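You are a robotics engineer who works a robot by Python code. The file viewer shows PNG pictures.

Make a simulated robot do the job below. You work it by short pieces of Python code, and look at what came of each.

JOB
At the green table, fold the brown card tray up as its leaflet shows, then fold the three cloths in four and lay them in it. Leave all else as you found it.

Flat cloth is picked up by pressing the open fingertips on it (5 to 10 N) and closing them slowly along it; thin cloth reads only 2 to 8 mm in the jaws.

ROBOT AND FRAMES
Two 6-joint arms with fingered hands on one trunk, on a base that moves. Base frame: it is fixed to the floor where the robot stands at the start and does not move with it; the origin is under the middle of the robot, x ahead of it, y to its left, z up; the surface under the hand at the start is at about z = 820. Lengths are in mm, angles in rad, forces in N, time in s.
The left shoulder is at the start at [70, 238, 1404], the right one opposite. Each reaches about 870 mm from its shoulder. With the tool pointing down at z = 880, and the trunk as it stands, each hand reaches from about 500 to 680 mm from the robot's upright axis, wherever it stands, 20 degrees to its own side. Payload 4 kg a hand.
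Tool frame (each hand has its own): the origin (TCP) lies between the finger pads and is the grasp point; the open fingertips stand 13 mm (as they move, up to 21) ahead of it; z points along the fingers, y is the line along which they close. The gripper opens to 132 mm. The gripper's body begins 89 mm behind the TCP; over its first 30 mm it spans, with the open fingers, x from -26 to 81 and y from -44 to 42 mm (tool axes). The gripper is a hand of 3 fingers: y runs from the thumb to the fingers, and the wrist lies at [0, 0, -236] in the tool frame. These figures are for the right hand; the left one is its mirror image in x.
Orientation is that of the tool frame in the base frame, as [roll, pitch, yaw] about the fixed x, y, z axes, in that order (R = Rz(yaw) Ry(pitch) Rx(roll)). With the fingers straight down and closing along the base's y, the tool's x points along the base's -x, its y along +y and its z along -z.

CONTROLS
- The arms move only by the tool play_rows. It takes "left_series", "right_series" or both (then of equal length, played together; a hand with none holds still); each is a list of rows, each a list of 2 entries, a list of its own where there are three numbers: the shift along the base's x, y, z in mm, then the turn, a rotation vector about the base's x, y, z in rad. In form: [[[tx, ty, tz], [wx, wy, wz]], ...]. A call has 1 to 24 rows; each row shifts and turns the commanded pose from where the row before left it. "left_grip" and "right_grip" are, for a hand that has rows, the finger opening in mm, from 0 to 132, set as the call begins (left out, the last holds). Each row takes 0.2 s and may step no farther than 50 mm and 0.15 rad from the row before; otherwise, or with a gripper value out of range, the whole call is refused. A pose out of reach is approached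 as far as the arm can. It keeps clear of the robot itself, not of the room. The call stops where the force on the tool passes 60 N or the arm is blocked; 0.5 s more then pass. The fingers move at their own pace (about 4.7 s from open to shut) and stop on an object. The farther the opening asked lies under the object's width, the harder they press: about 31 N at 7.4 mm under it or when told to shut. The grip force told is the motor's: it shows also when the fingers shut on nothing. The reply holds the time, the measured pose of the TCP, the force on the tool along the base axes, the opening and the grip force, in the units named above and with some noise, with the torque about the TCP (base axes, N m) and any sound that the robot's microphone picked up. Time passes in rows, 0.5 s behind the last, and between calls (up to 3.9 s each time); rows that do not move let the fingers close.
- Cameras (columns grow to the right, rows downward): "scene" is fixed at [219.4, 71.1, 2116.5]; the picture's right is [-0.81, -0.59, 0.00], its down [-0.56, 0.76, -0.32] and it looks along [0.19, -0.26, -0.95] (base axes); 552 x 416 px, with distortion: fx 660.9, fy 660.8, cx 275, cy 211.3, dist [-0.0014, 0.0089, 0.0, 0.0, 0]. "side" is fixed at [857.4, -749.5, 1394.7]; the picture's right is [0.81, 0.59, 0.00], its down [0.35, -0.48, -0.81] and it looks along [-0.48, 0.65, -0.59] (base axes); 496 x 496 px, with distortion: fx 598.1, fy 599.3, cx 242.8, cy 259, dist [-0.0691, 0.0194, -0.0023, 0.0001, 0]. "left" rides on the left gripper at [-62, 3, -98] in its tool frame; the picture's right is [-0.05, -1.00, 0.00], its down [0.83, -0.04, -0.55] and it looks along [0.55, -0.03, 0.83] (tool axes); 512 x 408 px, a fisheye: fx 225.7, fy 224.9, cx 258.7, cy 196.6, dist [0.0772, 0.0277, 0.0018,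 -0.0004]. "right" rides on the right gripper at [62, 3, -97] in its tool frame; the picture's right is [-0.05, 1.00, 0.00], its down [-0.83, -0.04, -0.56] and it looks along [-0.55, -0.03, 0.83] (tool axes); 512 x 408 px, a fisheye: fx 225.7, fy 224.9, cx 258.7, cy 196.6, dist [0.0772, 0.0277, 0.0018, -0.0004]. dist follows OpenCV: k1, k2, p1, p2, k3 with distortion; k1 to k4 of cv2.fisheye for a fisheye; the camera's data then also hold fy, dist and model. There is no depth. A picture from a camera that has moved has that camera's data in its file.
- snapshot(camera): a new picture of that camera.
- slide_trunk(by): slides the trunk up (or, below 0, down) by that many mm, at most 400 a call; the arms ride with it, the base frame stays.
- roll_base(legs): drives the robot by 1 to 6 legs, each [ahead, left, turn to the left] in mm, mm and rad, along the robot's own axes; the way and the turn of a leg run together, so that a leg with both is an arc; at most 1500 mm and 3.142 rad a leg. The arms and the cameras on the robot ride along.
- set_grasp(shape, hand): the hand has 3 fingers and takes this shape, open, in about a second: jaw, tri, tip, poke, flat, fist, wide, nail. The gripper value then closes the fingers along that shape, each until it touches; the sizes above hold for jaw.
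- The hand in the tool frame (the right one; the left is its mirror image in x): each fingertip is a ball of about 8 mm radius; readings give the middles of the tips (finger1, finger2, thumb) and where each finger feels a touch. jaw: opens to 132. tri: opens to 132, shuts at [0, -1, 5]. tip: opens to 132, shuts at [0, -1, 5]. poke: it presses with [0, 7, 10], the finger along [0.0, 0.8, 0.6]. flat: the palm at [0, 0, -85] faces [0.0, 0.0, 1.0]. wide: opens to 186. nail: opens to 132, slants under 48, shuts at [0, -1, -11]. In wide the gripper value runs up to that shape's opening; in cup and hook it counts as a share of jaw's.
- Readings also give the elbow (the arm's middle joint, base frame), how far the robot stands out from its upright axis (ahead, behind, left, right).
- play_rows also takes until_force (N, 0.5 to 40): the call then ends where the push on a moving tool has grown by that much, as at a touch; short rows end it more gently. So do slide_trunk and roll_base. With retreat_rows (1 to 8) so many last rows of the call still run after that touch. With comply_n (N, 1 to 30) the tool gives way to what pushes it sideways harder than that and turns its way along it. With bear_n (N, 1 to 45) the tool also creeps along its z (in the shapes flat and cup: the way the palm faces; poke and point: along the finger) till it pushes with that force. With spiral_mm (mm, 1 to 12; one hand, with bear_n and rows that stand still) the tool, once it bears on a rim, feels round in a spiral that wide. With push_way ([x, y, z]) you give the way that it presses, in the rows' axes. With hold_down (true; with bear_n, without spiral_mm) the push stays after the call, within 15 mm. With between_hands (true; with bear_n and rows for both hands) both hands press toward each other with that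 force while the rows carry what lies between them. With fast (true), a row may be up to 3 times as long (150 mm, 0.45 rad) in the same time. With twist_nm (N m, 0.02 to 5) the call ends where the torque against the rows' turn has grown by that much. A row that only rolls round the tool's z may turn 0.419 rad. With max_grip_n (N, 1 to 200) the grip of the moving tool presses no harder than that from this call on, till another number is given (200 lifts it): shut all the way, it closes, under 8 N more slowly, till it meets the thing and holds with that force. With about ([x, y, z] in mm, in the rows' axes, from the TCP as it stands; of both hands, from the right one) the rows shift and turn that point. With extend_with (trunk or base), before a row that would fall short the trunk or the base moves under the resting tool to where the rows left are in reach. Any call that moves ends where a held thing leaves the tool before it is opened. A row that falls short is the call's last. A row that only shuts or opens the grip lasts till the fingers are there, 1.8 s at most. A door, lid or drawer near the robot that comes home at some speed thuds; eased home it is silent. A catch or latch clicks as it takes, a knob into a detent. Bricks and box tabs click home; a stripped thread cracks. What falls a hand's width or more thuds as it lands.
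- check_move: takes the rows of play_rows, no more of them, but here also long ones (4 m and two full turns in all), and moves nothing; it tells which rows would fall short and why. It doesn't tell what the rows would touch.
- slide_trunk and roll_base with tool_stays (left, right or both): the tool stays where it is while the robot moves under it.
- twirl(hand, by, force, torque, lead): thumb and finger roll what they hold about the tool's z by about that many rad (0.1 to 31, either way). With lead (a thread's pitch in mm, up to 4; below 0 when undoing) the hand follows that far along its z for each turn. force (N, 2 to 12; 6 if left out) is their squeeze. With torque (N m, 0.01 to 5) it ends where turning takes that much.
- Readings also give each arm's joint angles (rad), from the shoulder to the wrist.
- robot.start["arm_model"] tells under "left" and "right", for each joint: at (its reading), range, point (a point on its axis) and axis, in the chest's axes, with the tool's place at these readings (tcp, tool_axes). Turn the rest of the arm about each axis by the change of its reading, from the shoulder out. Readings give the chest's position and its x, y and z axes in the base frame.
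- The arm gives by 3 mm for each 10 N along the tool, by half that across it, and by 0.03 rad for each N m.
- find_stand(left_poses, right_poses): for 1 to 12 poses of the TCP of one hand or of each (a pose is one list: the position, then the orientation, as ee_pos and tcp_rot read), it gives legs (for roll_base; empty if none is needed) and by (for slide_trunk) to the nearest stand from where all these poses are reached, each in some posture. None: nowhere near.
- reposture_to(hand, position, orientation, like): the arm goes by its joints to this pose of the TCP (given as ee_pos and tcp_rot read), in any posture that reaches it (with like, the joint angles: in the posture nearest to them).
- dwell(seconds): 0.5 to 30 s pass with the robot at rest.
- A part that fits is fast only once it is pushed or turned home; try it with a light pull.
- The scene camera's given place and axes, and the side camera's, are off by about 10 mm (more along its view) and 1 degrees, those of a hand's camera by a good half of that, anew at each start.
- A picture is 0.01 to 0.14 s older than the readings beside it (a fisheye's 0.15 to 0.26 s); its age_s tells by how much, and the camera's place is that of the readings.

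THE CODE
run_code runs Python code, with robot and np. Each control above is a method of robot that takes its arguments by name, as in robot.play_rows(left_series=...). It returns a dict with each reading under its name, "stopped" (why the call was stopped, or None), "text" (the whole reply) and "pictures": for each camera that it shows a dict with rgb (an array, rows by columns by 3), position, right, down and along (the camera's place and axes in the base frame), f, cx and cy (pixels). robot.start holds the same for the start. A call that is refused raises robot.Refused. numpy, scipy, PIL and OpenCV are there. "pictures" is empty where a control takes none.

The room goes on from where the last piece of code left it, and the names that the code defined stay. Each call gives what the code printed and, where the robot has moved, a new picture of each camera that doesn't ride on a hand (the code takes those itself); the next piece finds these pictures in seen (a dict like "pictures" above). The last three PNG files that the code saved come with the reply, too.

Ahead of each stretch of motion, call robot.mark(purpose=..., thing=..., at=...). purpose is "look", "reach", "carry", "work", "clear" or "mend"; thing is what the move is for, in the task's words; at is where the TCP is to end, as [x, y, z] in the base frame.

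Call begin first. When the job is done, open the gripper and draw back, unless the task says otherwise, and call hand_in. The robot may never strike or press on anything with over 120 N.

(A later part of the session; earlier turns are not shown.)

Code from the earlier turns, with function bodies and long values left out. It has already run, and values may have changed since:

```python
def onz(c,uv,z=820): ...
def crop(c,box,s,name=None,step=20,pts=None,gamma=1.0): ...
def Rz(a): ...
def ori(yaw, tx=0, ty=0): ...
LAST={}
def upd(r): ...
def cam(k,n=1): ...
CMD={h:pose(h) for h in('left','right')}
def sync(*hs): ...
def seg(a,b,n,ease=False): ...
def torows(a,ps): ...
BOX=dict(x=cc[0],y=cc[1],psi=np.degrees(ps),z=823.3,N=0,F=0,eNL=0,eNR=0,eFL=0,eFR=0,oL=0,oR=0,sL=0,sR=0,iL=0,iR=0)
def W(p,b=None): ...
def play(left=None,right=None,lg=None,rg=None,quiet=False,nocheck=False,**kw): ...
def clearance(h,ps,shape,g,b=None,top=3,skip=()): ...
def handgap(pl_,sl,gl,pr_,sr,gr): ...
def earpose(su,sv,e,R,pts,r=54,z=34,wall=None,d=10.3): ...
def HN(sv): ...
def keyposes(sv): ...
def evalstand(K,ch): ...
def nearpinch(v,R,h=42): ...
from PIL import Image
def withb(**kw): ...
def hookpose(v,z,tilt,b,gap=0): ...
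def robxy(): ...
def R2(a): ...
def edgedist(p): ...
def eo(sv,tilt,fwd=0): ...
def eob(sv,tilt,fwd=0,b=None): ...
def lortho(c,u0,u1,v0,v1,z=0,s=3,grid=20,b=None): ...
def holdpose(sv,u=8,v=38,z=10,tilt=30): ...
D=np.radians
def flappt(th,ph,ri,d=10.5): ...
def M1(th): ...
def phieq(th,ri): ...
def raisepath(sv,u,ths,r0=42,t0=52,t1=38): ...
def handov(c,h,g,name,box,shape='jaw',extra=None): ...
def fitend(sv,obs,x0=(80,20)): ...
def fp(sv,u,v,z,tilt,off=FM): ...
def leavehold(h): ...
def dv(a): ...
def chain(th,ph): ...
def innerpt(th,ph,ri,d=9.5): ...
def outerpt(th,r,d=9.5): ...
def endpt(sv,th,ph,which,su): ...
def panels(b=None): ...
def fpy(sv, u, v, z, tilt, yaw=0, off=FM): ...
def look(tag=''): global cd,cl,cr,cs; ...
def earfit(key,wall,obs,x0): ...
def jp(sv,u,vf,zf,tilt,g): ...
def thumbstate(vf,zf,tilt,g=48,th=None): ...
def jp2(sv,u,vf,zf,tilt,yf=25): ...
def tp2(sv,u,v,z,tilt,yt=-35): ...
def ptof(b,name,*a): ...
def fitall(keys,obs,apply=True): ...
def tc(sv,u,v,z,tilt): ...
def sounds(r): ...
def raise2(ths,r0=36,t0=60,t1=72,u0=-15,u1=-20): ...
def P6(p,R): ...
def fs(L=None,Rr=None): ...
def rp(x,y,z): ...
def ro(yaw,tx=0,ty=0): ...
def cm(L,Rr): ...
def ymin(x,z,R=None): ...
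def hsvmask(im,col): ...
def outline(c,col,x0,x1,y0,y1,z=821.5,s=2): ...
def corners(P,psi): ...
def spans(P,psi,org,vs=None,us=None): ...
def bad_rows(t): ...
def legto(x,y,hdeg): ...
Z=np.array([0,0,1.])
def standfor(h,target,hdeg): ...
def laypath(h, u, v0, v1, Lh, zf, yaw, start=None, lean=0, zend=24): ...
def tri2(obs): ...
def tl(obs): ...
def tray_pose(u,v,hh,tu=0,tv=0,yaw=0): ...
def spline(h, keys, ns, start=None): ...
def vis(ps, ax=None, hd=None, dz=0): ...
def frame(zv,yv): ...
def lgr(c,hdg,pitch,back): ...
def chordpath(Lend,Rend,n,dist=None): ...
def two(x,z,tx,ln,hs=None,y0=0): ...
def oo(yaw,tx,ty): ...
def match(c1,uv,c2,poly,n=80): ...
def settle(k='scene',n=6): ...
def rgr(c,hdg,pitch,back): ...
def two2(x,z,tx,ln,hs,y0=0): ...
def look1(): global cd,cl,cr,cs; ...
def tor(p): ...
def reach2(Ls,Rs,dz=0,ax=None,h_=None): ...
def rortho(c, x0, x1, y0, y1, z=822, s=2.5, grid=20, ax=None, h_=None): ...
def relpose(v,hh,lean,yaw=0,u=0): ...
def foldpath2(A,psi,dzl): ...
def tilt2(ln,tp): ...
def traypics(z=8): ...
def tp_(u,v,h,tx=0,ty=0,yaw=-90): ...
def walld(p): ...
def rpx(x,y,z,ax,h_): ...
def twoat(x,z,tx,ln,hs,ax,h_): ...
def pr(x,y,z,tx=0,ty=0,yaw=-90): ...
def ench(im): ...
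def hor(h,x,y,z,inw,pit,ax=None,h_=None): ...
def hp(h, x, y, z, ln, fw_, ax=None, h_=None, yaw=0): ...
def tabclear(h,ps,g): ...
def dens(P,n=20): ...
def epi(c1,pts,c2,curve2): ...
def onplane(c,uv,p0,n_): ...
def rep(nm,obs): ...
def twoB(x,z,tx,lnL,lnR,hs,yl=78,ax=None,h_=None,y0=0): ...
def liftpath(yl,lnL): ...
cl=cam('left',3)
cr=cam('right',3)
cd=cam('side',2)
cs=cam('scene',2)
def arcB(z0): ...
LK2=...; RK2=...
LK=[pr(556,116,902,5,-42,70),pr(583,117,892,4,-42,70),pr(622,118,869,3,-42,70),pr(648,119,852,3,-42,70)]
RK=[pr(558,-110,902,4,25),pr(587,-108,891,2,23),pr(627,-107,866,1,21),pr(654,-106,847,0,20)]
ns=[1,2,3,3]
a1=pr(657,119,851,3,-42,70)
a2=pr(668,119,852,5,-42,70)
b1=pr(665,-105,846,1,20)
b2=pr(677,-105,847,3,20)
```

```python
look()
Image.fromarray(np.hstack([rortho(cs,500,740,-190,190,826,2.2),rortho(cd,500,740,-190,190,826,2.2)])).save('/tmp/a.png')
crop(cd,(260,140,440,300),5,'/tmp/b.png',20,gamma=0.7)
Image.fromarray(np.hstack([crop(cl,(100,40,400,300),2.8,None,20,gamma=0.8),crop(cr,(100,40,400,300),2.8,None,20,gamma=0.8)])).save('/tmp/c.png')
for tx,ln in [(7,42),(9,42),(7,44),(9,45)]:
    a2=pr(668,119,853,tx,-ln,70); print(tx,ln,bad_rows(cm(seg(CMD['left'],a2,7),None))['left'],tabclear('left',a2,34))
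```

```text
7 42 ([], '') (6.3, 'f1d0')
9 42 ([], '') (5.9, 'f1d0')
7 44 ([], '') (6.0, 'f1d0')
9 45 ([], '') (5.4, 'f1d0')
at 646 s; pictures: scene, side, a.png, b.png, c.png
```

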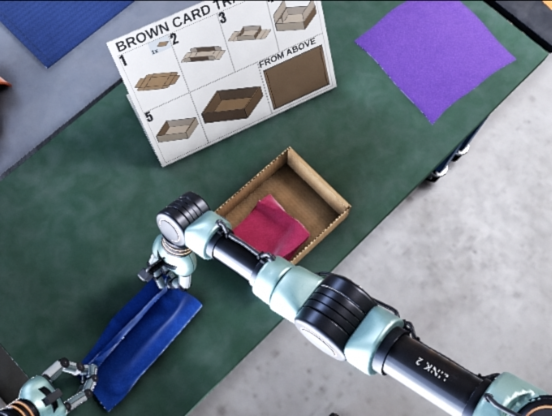

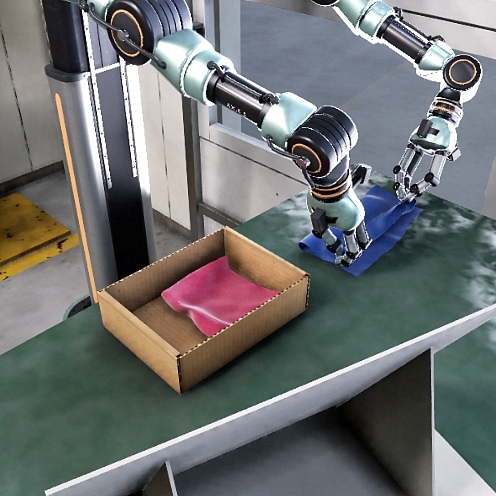

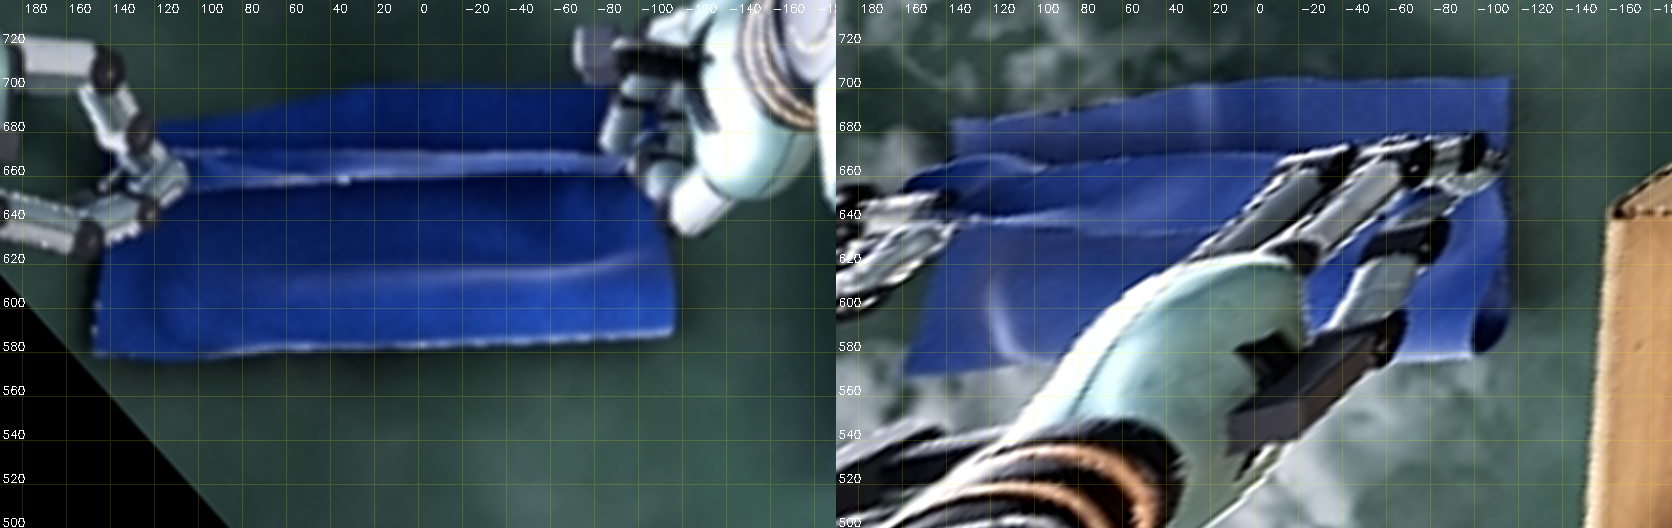

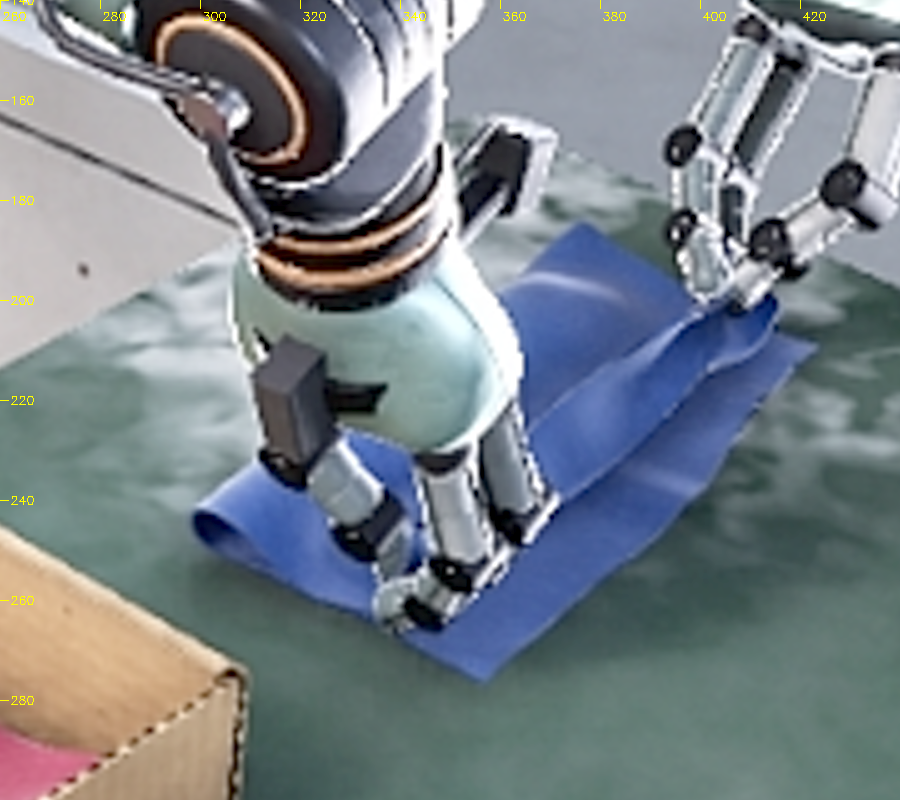

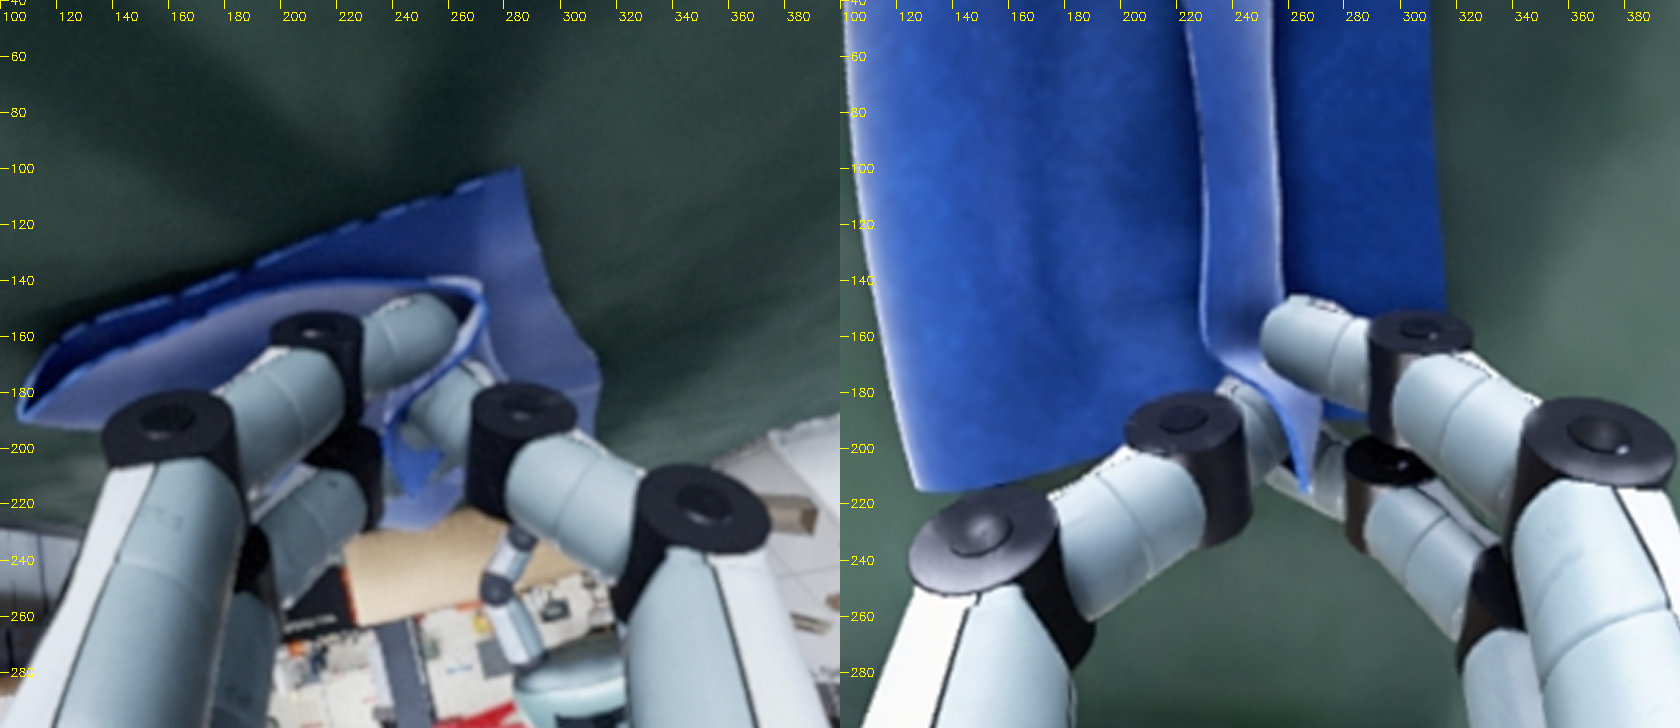

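```python
a2=pr(667,119,853,7,-42,70); b2=pr(676,-105,847,3,20)
robot.mark(purpose='clear',thing='blue cloth',at=list(map(float,b2[0])))
r=play(seg(CMD['left'],a2,7),seg(CMD['right'],b2,7),lg=36,rg=38)
cl=cam('left',1); cr=cam('right',1); cd=cam('side',1)
crop(cd,(260,140,440,300),5,'/tmp/b.png',20,gamma=0.7)
Image.fromarray(np.hstack([crop(cl,(100,40,400,300),2.8,None,20,gamma=0.8),crop(cr,(100,40,400,300),2.8,None,20,gamma=0.8)])).save('/tmp/c.png')
```

```text
t 647.9 stopped: None
  left [564.3 185.5 853. ] [-2.747 -0.642 -2.161] F [ 0.1 -1.2 -0.2] T [ 0.09  0.01 -0.03] gap 38.4 0.0
  right [550.7 -38.6 845.1] [ 3.091 -0.347  1.475] F [ 0.1 -0.4  0.1] T [0.06 0.02 0.01] gap 39.1 0.1
  > left joints allow a turn about the tool's z of: [5.411, -0.349]
  > right joints allow a turn about the tool's z of: [0.0, 0.0]
at 648 s; pictures: scene, side, b.png, c.png
```

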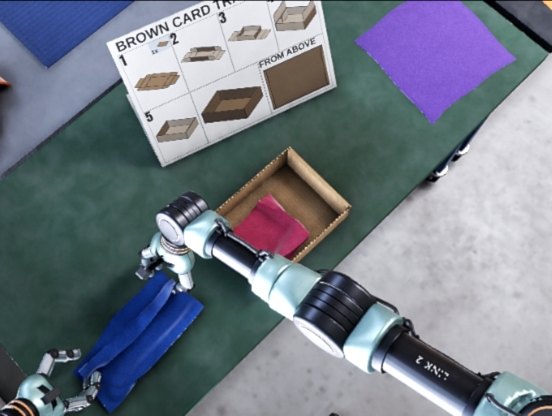

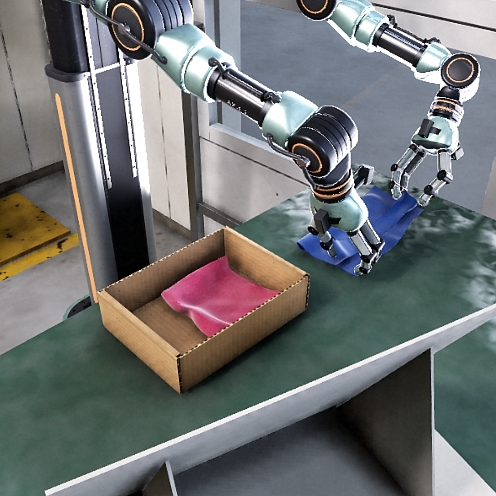

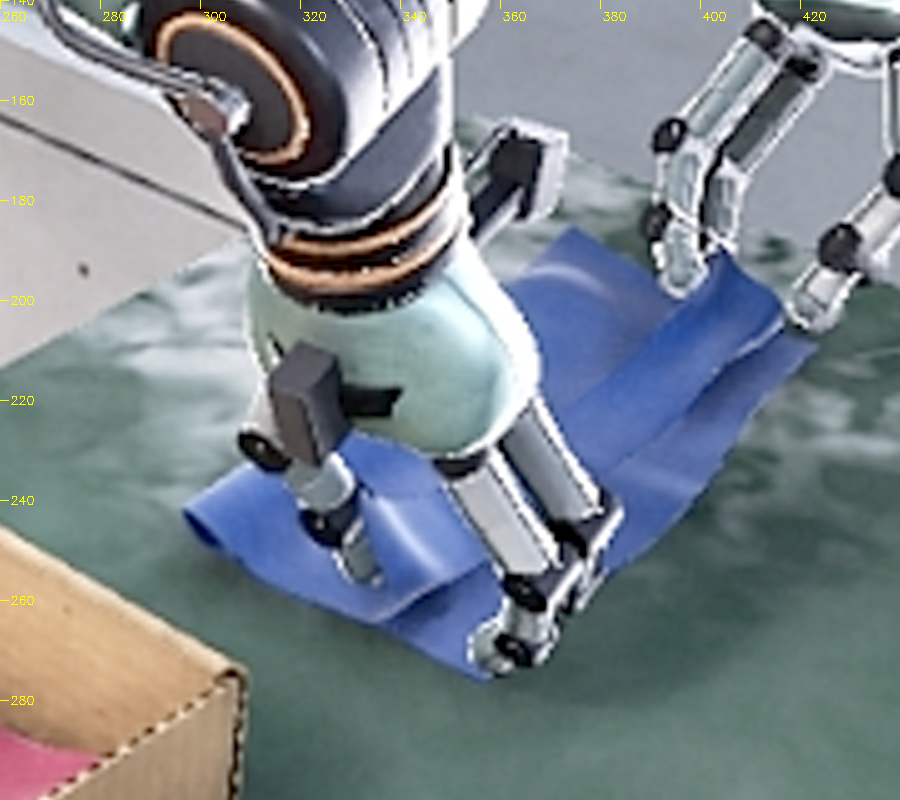

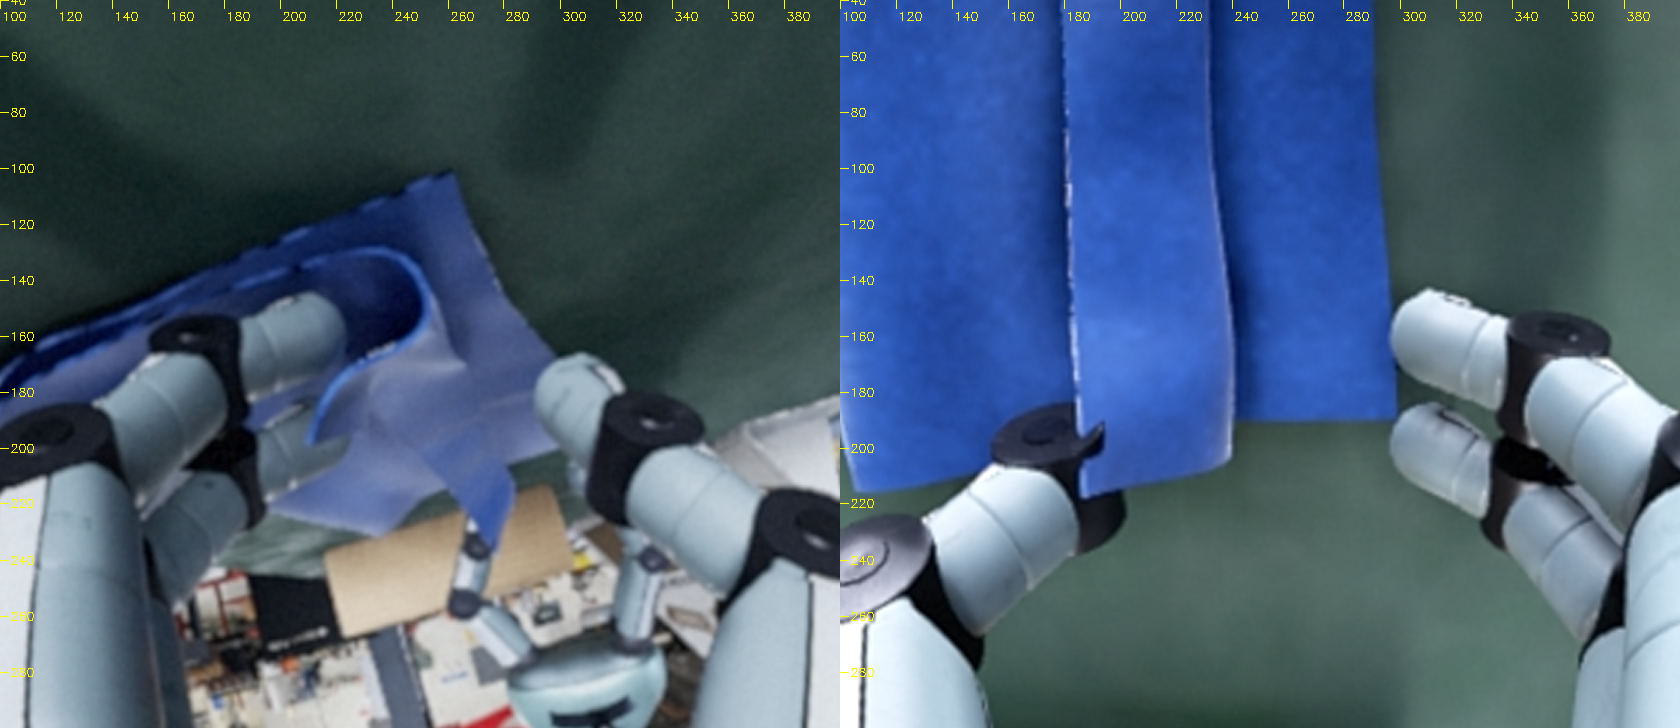

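```python
RK=[pr(691,-104,859,9,20),pr(714,-104,870,18,20),pr(728,-108,900,24,20)]
LK=[pr(683,118,863,15,-42,68),pr(705,118,873,25,-42,66),pr(718,122,902,30,-42,64)]
ns=[3,3,2]
L=spline('left',LK,ns); Rr=spline('right',RK,ns)
print(bad_rows(cm(L,Rr)),[tabclear('left',q,36) for q in L[::2]],[tabclear('right',q,38) for q in Rr[::2]])
robot.mark(purpose='work',thing='blue cloth',at=list(map(float,RK[-1][0])))
r=play(L,Rr)
look()
Image.fromarray(np.hstack([rortho(cs,520,760,-190,190,826,2.2),rortho(cd,520,760,-190,190,826,2.2)])).save('/tmp/a.png')
crop(cd,(270,140,450,300),5,'/tmp/b.png',20,gamma=0.7)
Image.fromarray(np.hstack([crop(cl,(40,0,340,260),2.8,None,20,gamma=0.8),crop(cr,(60,0,360,260),2.8,None,20,gamma=0.8)])).save('/tmp/c.png')
```

```text
{'left': ([], ''), 'right': ([], '')} [(7.9, 'f1d0'), (13.8, 'f1d0'), (18.2, 'f1d0'), (36.6, 'f1d0')] [(15.4, 'thd0'), (22.4, 'thd0'), (26.5, 'thd0'), (44.3, 'thd0')]
t 650.7 stopped: None
  left [615.6 182.9 902.9] [-2.405 -0.394 -2.281] F [ 0.  -0.8 -0.3] T [ 0.03 -0.01  0.03] gap 38.4 0.1
  right [601.4 -46.7 898.7] [ 2.724 -0.319  1.529] F [-0.3 -0.7 -0.2] T [ 0.12 -0.06  0.03] gap 39.1 0.1
  > left joints allow a turn about the tool's z of: [5.411, -0.349]
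  > right joints allow a turn about the tool's z of: [2.967, -2.967]
at 651 s; pictures: scene, side, a.png, b.png, c.png
```

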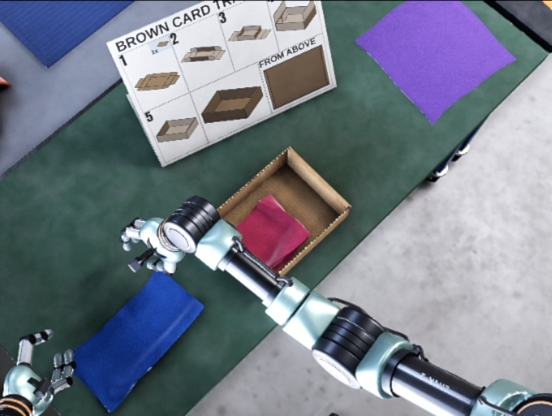

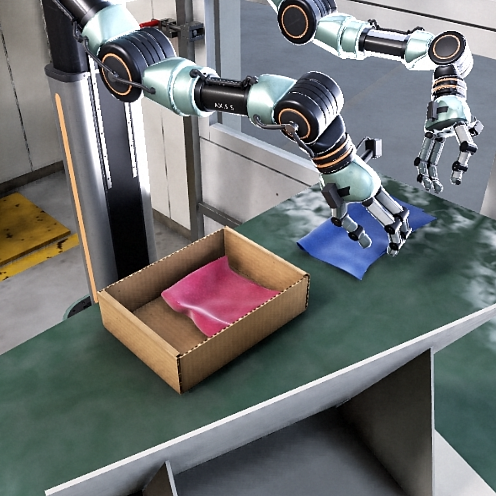

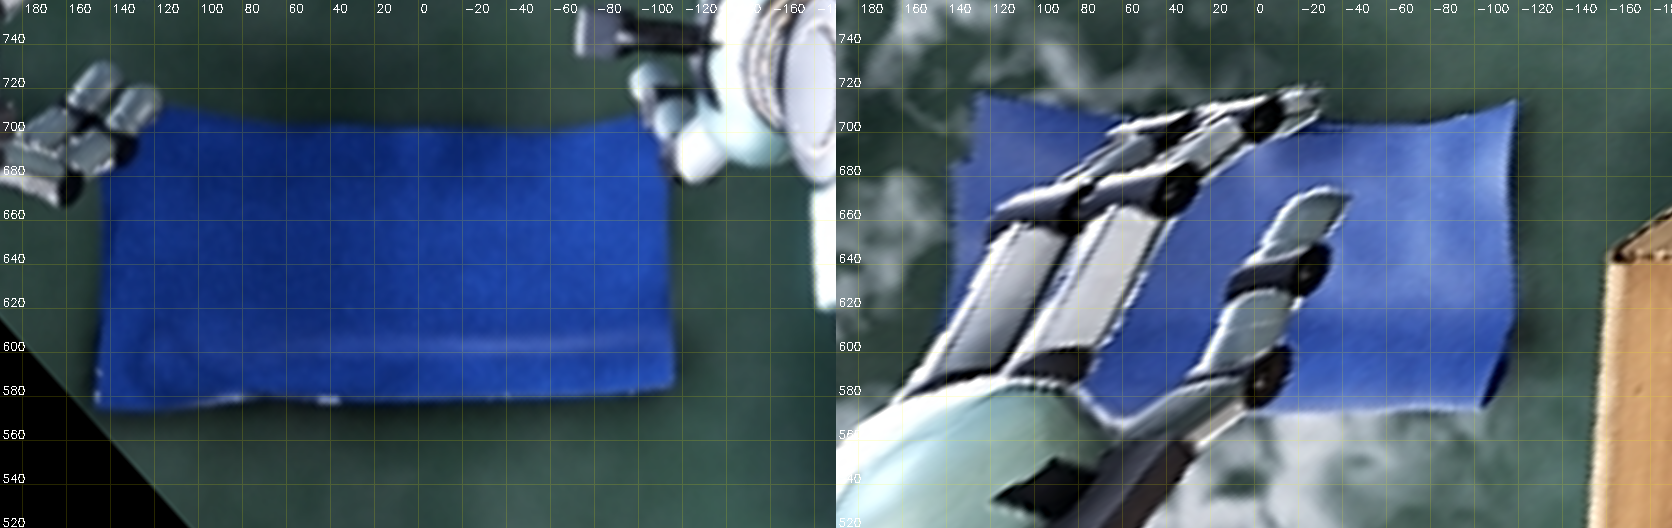

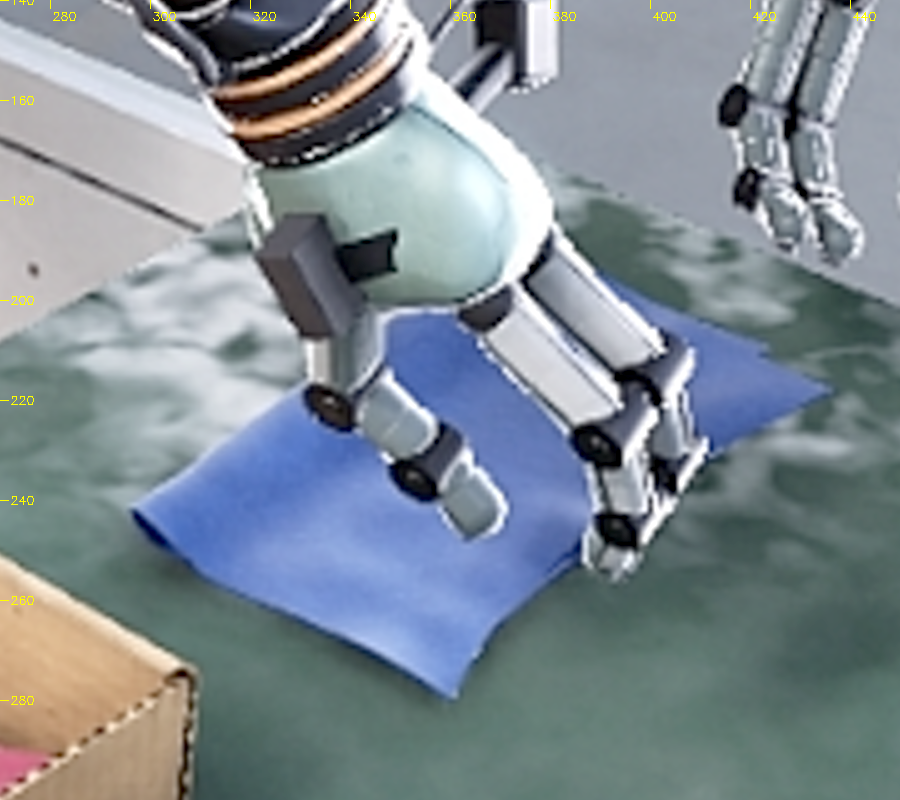

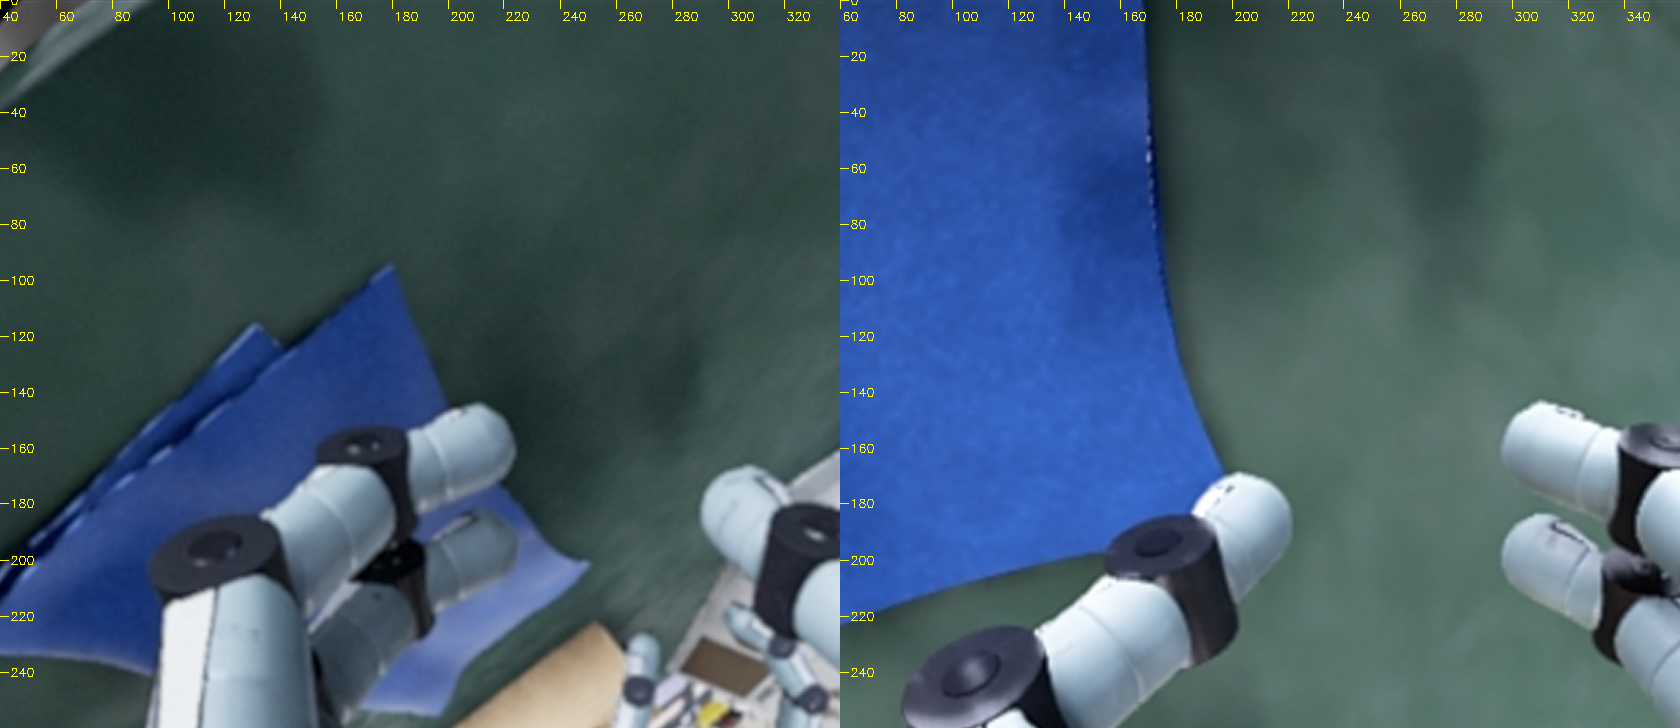

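```python
cs=cam('scene',4); cd=cam('side',4); cl=cam('left',4); cr=cam('right',4)
for nm,c,uv,z in [('lowL',cl,(131,115),823),('topL',cl,(179,94),824),('topL d',cd,(436,218),824),('lowL d',cd,(423.5,210),823),('topR d',cd,(361,279.5),826),('foldR',cd,(296,242),835)]:
    print(nm,tor(onz(c,[uv],z)[0]))
a=rortho(cl,540,750,40,190,824,4); b=rortho(cr,540,750,-150,0,826,4)
Image.fromarray(np.hstack([(255*(a/255.)**0.7).astype(np.uint8),(255*(b/255.)**0.7).astype(np.uint8)])).save('/tmp/a.png')
crop(cl,(0,60,260,280),4,'/tmp/b.png',20,gamma=0.7)
```

```text
lowL [684.6 145.4 823. ]
topL [716.  135.7 824. ]
topL d [716.5 128.2 824. ]
lowL d [685.2 139.5 823. ]
topR d [ 714.8 -118.3  826. ]
foldR [ 582.7 -115.3  835. ]
at 651 s; pictures: a.png, b.png
```

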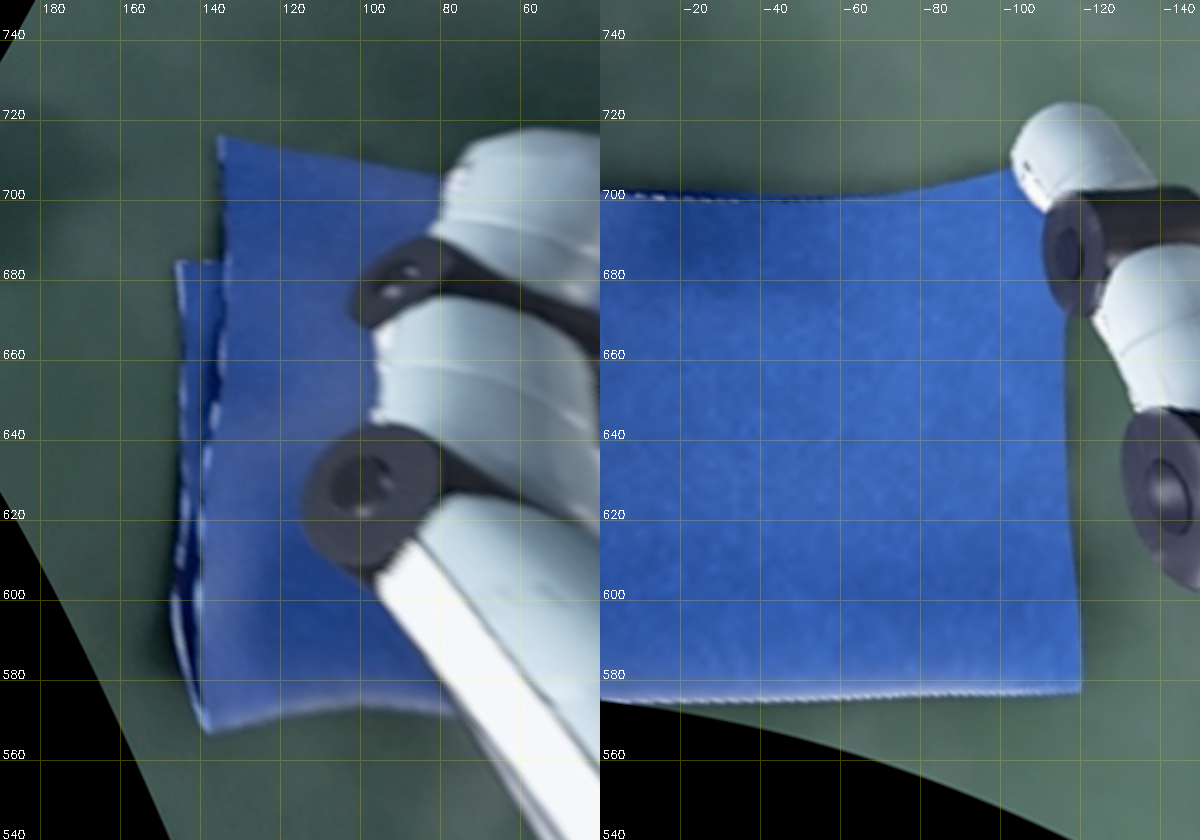

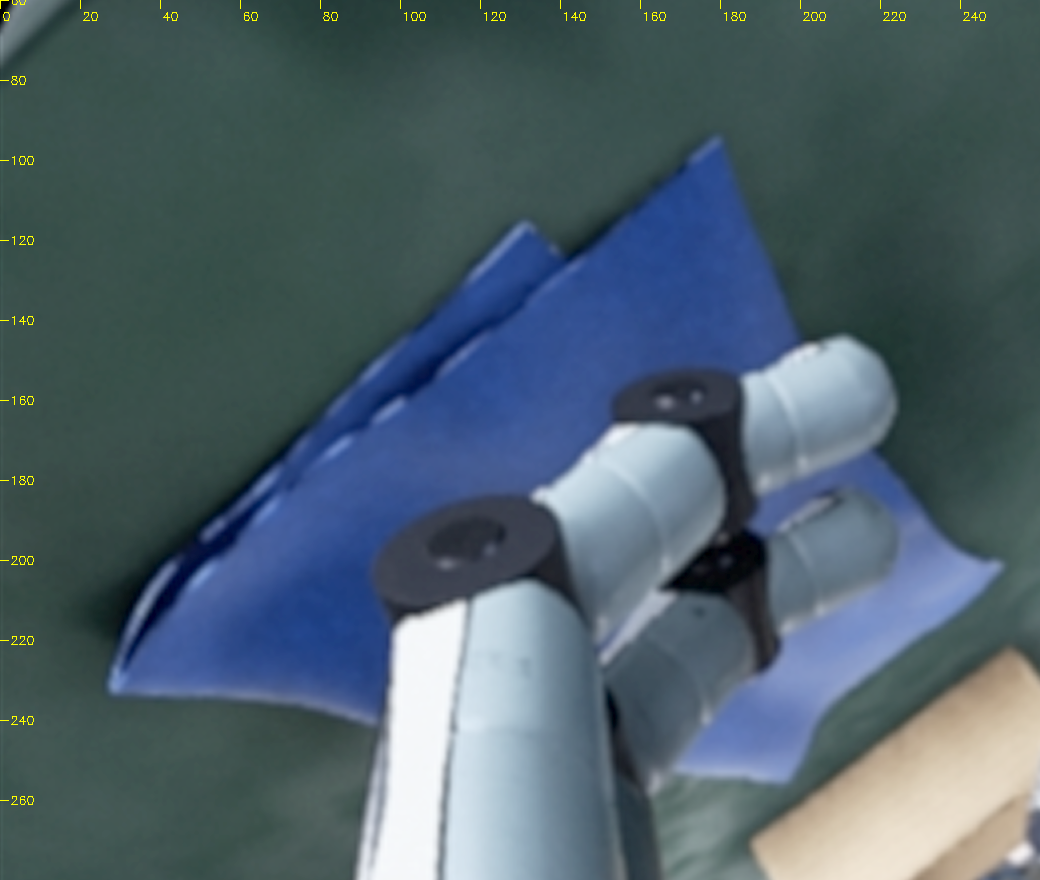

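```python
import itertools
xy0,hd0=robxy(); SC=rp(640,11,0)[:2]; print(SC,LAST['chest position'],LAST['trunk travel left (down, up)'])
chest0=LAST['chest position'][2]
def drapeL(u=20,hadd=6):
    return [relpose(v,h,ln,0,u) for v,h,ln in [(-165,208,0),(-168,174,4),(-135,166,3),(-95,155,2),(-60,130,-2),(-30,98,-9),(-2,64+hadd,-20),(23,37+hadd,-32),(26,34+hadd,-32)]]
res=[]
psi=D(BOX['psi']); C0=np.array([BOX['x'],BOX['y']]) if 'x' in BOX else W([0,0,0])[:2]
for chest in (1400,1430,1460):
  for hdeg in (-25,-10.8,5):
    for tx_,ty_ in itertools.product((450,490,530,570),(240,300,360,420)):
        h_=D(hdeg); ax=C0-R2(h_)@np.array([tx_,ty_])
        if -edgedist(np.r_[ax,0])<320: continue
        P=drapeL(); first=vis(P[0],ax,h_,chest-chest0)
        b=reach2([ (rpx(560,230,950+chest-chest0,ax,h_),Rz(h_)@ori(0,8,-15)) ]+P,None,chest-chest0,ax,h_)['left']
        res.append((len(b[0]),chest,hdeg,tx_,ty_,ax.round(),b))
res.sort(key=lambda t:t[0])
for t in res[:14]: print(t)
```

```text
[525.772  81.425] [-106.3, 137.6, 1304.3] [-750.0, 190.0]
(0, 1400, -25, 530, 300, array([-165., -303.]), ([], ''))
(0, 1400, -25, 530, 360, array([-190., -357.]), ([], ''))
(0, 1400, -25, 570, 240, array([-176., -232.]), ([], ''))
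(0, 1400, -25, 570, 300, array([-201., -286.]), ([], ''))
(0, 1430, -25, 490, 360, array([-154., -374.]), ([], ''))
(0, 1430, -25, 490, 420, array([-180., -429.]), ([], ''))
(0, 1430, -25, 530, 300, array([-165., -303.]), ([], ''))
(0, 1430, -25, 530, 360, array([-190., -357.]), ([], ''))
(0, 1430, -25, 570, 240, array([-176., -232.]), ([], ''))
(0, 1430, -25, 570, 300, array([-201., -286.]), ([], ''))
(0, 1460, -25, 450, 360, array([-118., -391.]), ([], ''))
(0, 1460, -25, 450, 420, array([-143., -445.]), ([], ''))
(0, 1460, -25, 490, 360, array([-154., -374.]), ([], ''))
(0, 1460, -25, 530, 300, array([-165., -303.]), ([], ''))
at 651 s; pictures: scene, side
```

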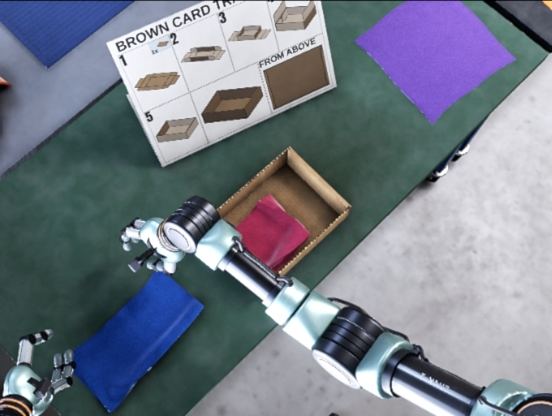

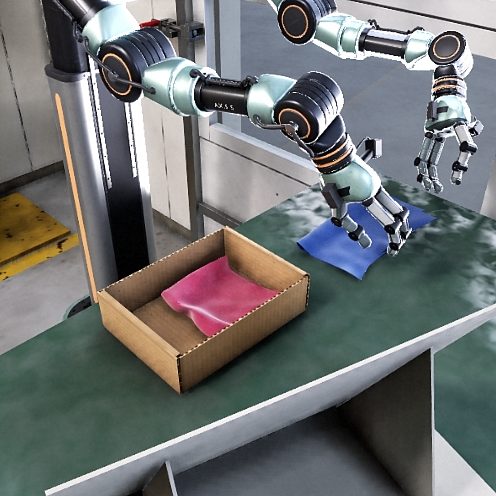

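```python
PS=-5.0; Rp=Rz(D(PS))@ori(0)
SC=rp(640,11,0)[:2]
def fullL(SC,u=20):
    pin=[(np.r_[SC,900],Rp),(np.r_[SC,860],Rp),(np.r_[SC,826],Rp),(np.r_[SC,900],Rp),(np.r_[SC,975],Rp)]
    Dp=drapeL(u)
    mid=[relpose(170,205,0,0,u+10),relpose(50,208,0,0,u),relpose(-60,208,0,0,u)]
    return pin+mid+Dp
res=[]
for chest in (1380,1410,1440):
  for hdeg in (-30,-38,-46,-54):
    for x,y in itertools.product((-130,-95,-60,-25),(-240,-200,-160,-120)):
        ax=np.array([x,y],float); h_=D(hdeg)
        if -edgedist(np.r_[ax,0])<335: continue
        b=reach2([(rpx(480,400,950+chest-chest0,ax,h_),Rz(h_)@ori(20,5,-5))]+fullL(SC),None,chest-chest0,ax,h_)['left']
        res.append((len(b[0]),chest,hdeg,x,y,b))
res.sort(key=lambda t:t[0])
for t in res[:25]: print(t)
```

```text
(0, 1440, -38, -130, -200, ([], ''))
(0, 1440, -38, -130, -160, ([], ''))
(0, 1440, -38, -130, -120, ([], ''))
(2, 1440, -30, -130, -240, ([10, 11], "the arm would meet the robot's body"))
(2, 1440, -38, -130, -240, ([9, 10], 'joint 5 at its end (1 is at the shoulder)'))
(2, 1440, -46, -130, -160, ([6, 7], "the arm can't take that pose from this posture"))
(2, 1440, -46, -130, -120, ([6, 7], "the arm can't take that pose from this posture"))
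(3, 1410, -38, -130, -160, ([8, 9, 10], 'joint 5 at its end (1 is at the shoulder)'))
(3, 1410, -38, -130, -120, ([8, 9, 10], 'joint 5 at its end (1 is at the shoulder)'))
(3, 1440, -30, -130, -200, ([10, 11, 12], "the arm would meet the robot's body"))
(3, 1440, -30, -130, -160, ([10, 11, 12], "the arm would meet the robot's body"))
(4, 1410, -30, -130, -240, ([8, 9, 10, 11], 'joint 5 at its end (1 is at the shoulder)'))
(4, 1440, -30, -130, -120, ([10, 11, 12, 13], "the arm would meet the robot's body"))
(4, 1440, -46, -130, -200, ([6, 7, 8, 9], "the arm can't take that pose from this posture"))
(4, 1440, -46, -95, -120, ([6, 7, 9, 10], "the arm can't take that pose from this posture"))
(5, 1410, -30, -130, -200, ([8, 9, 10, 11, 12], 'joint 5 at its end (1 is at the shoulder)'))
(5, 1410, -30, -130, -160, ([8, 9, 10, 11, 12], 'joint 5 at its end (1 is at the shoulder)'))
(5, 1410, -38, -95, -120, ([8, 9, 10, 11, 12], 'joint 5 at its end (1 is at the shoulder)'))
(5, 1410, -46, -130, -120, ([6, 7, 8, 9, 10], "the arm can't take that pose from this posture"))
(5, 1440, -38, -95, -200, ([6, 7, 9, 10, 11], "the arm can't take that pose from this posture"))
(5, 1440, -38, -95, -160, ([8, 9, 10, 11, 12], 'joint 5 at its end (1 is at the shoulder)'))
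(5, 1440, -38, -95, -120, ([8, 9, 10, 11, 12], 'joint 5 at its end (1 is at the shoulder)'))
(5, 1440, -46, -95, -160, ([6, 7, 8, 9, 10], "the arm can't take that pose from this posture"))
(6, 1380, -30, -130, -240, ([8, 9, 10, 11, 12, 13], 'joint 5 at its end (1 is at the shoulder)'))
(6, 1410, -30, -95, -240, ([8, 9, 10, 11, 12, 13], 'joint 5 at its end (1 is at the shoulder)'))
at 651 s; pictures: scene, side
```

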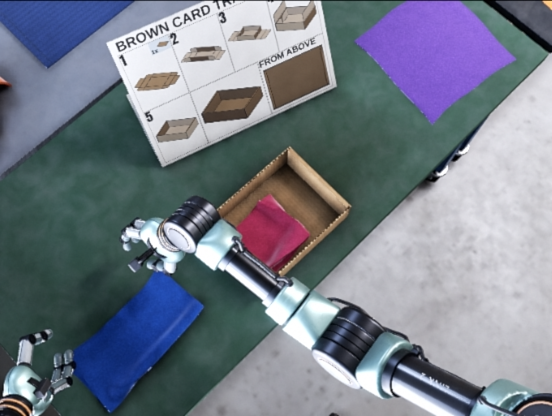

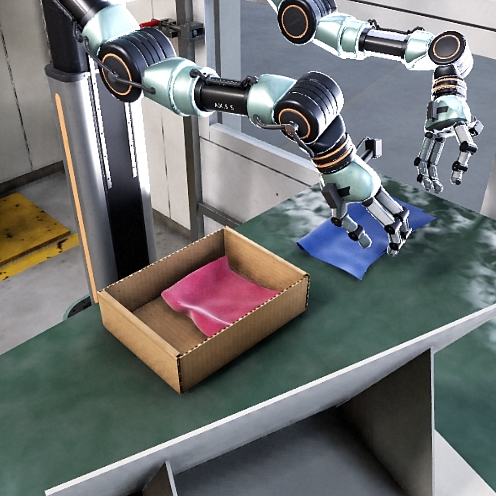

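```python
AXS=np.array([-128.,-145.]); HS=D(-38); dzS=1440-chest0
for dx,dy in [(0,0),(6,0),(-6,0),(0,6),(0,-6)]:
    ax=AXS+[dx,dy]
    print(dx,dy,reach2([(rpx(480,400,950+dzS,ax,HS),Rz(HS)@ori(20,5,-5))]+fullL(SC),None,dzS,ax,HS)['left'])
robot.mark(purpose='clear',thing='blue cloth',at=list(map(float,CMD['left'][0]+Z*dzS)))
r=upd(robot.slide_trunk(by=float(dzS))); sync(); print(LAST['chest position'],tor(CMD['left'][0]),tor(CMD['right'][0]))
Lt=pr(570,260,1010,8,-10,35); Rt=pr(480,-290,1040,25,15)
n=9
L=seg(CMD['left'],Lt,n,ease=True); Rr=seg(CMD['right'],Rt,n,ease=True)
print(max(np.linalg.norm(r_[1]) for r_ in torows(CMD['left'],L)),max(np.linalg.norm(r_[0]) for r_ in torows(CMD['right'],Rr)),bad_rows(cm(L,Rr)))
```

```text
0 0 ([], '')
6 0 ([], '')
-6 0 ([], '')
0 6 ([], '')
0 -6 ([], '')
[-105.7, 137.5, 1440.3] [ 718.9  121.8 1037.4] [ 728.6 -108.8 1033.4]
0.13028887118294485 51.07033641742615 {'left': ([], ''), 'right': ([], '')}
at 653 s; pictures: scene, side
```

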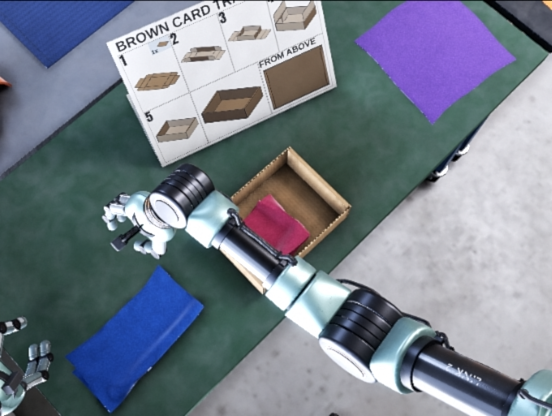

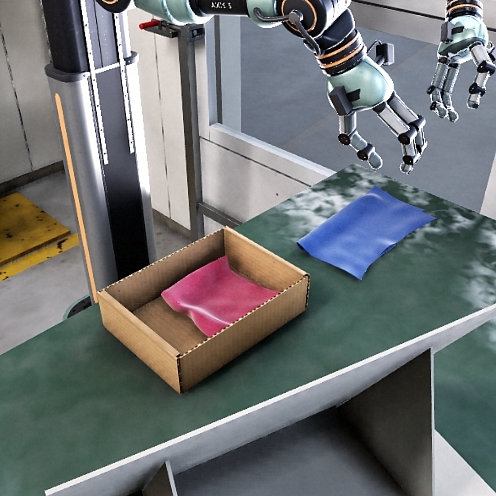

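```python
n=10
L=seg(CMD['left'],Lt,n,ease=True); Rr=seg(CMD['right'],Rt,n,ease=True)
robot.mark(purpose='clear',thing='blue cloth',at=list(map(float,Rt[0])))
r=play(L,Rr,lg=44,rg=44)
look()
im=rortho(cs,480,760,-190,190,826,2.2); Image.fromarray(im).save('/tmp/a.png')
crop(cr,(0,0,512,408),2,'/tmp/b.png',40,gamma=0.9)
Image.fromarray(rortho(cr,-700,700,-1300,400,5,0.6,100)).save('/tmp/c.png')
```

```text
t 655.3 stopped: None
  left [ 481.6  335.7 1010.9] [-2.918  0.016 -2.639] F [-0.1 -0.7  0. ] T [ 0.11 -0.01  0.01] gap 44.4 0.1
  right [ 335.1 -200.7 1041.6] [ 2.696 -0.243  1.52 ] F [-0.2 -0.8 -0.2] T [ 0.13 -0.04  0.04] gap 44.1 0.1
  > left joints allow a turn about the tool's z of: [5.236, -0.698]
  > right joints allow a turn about the tool's z of: [2.618, -3.142]
at 655 s; pictures: scene, side, a.png, b.png, c.png
```

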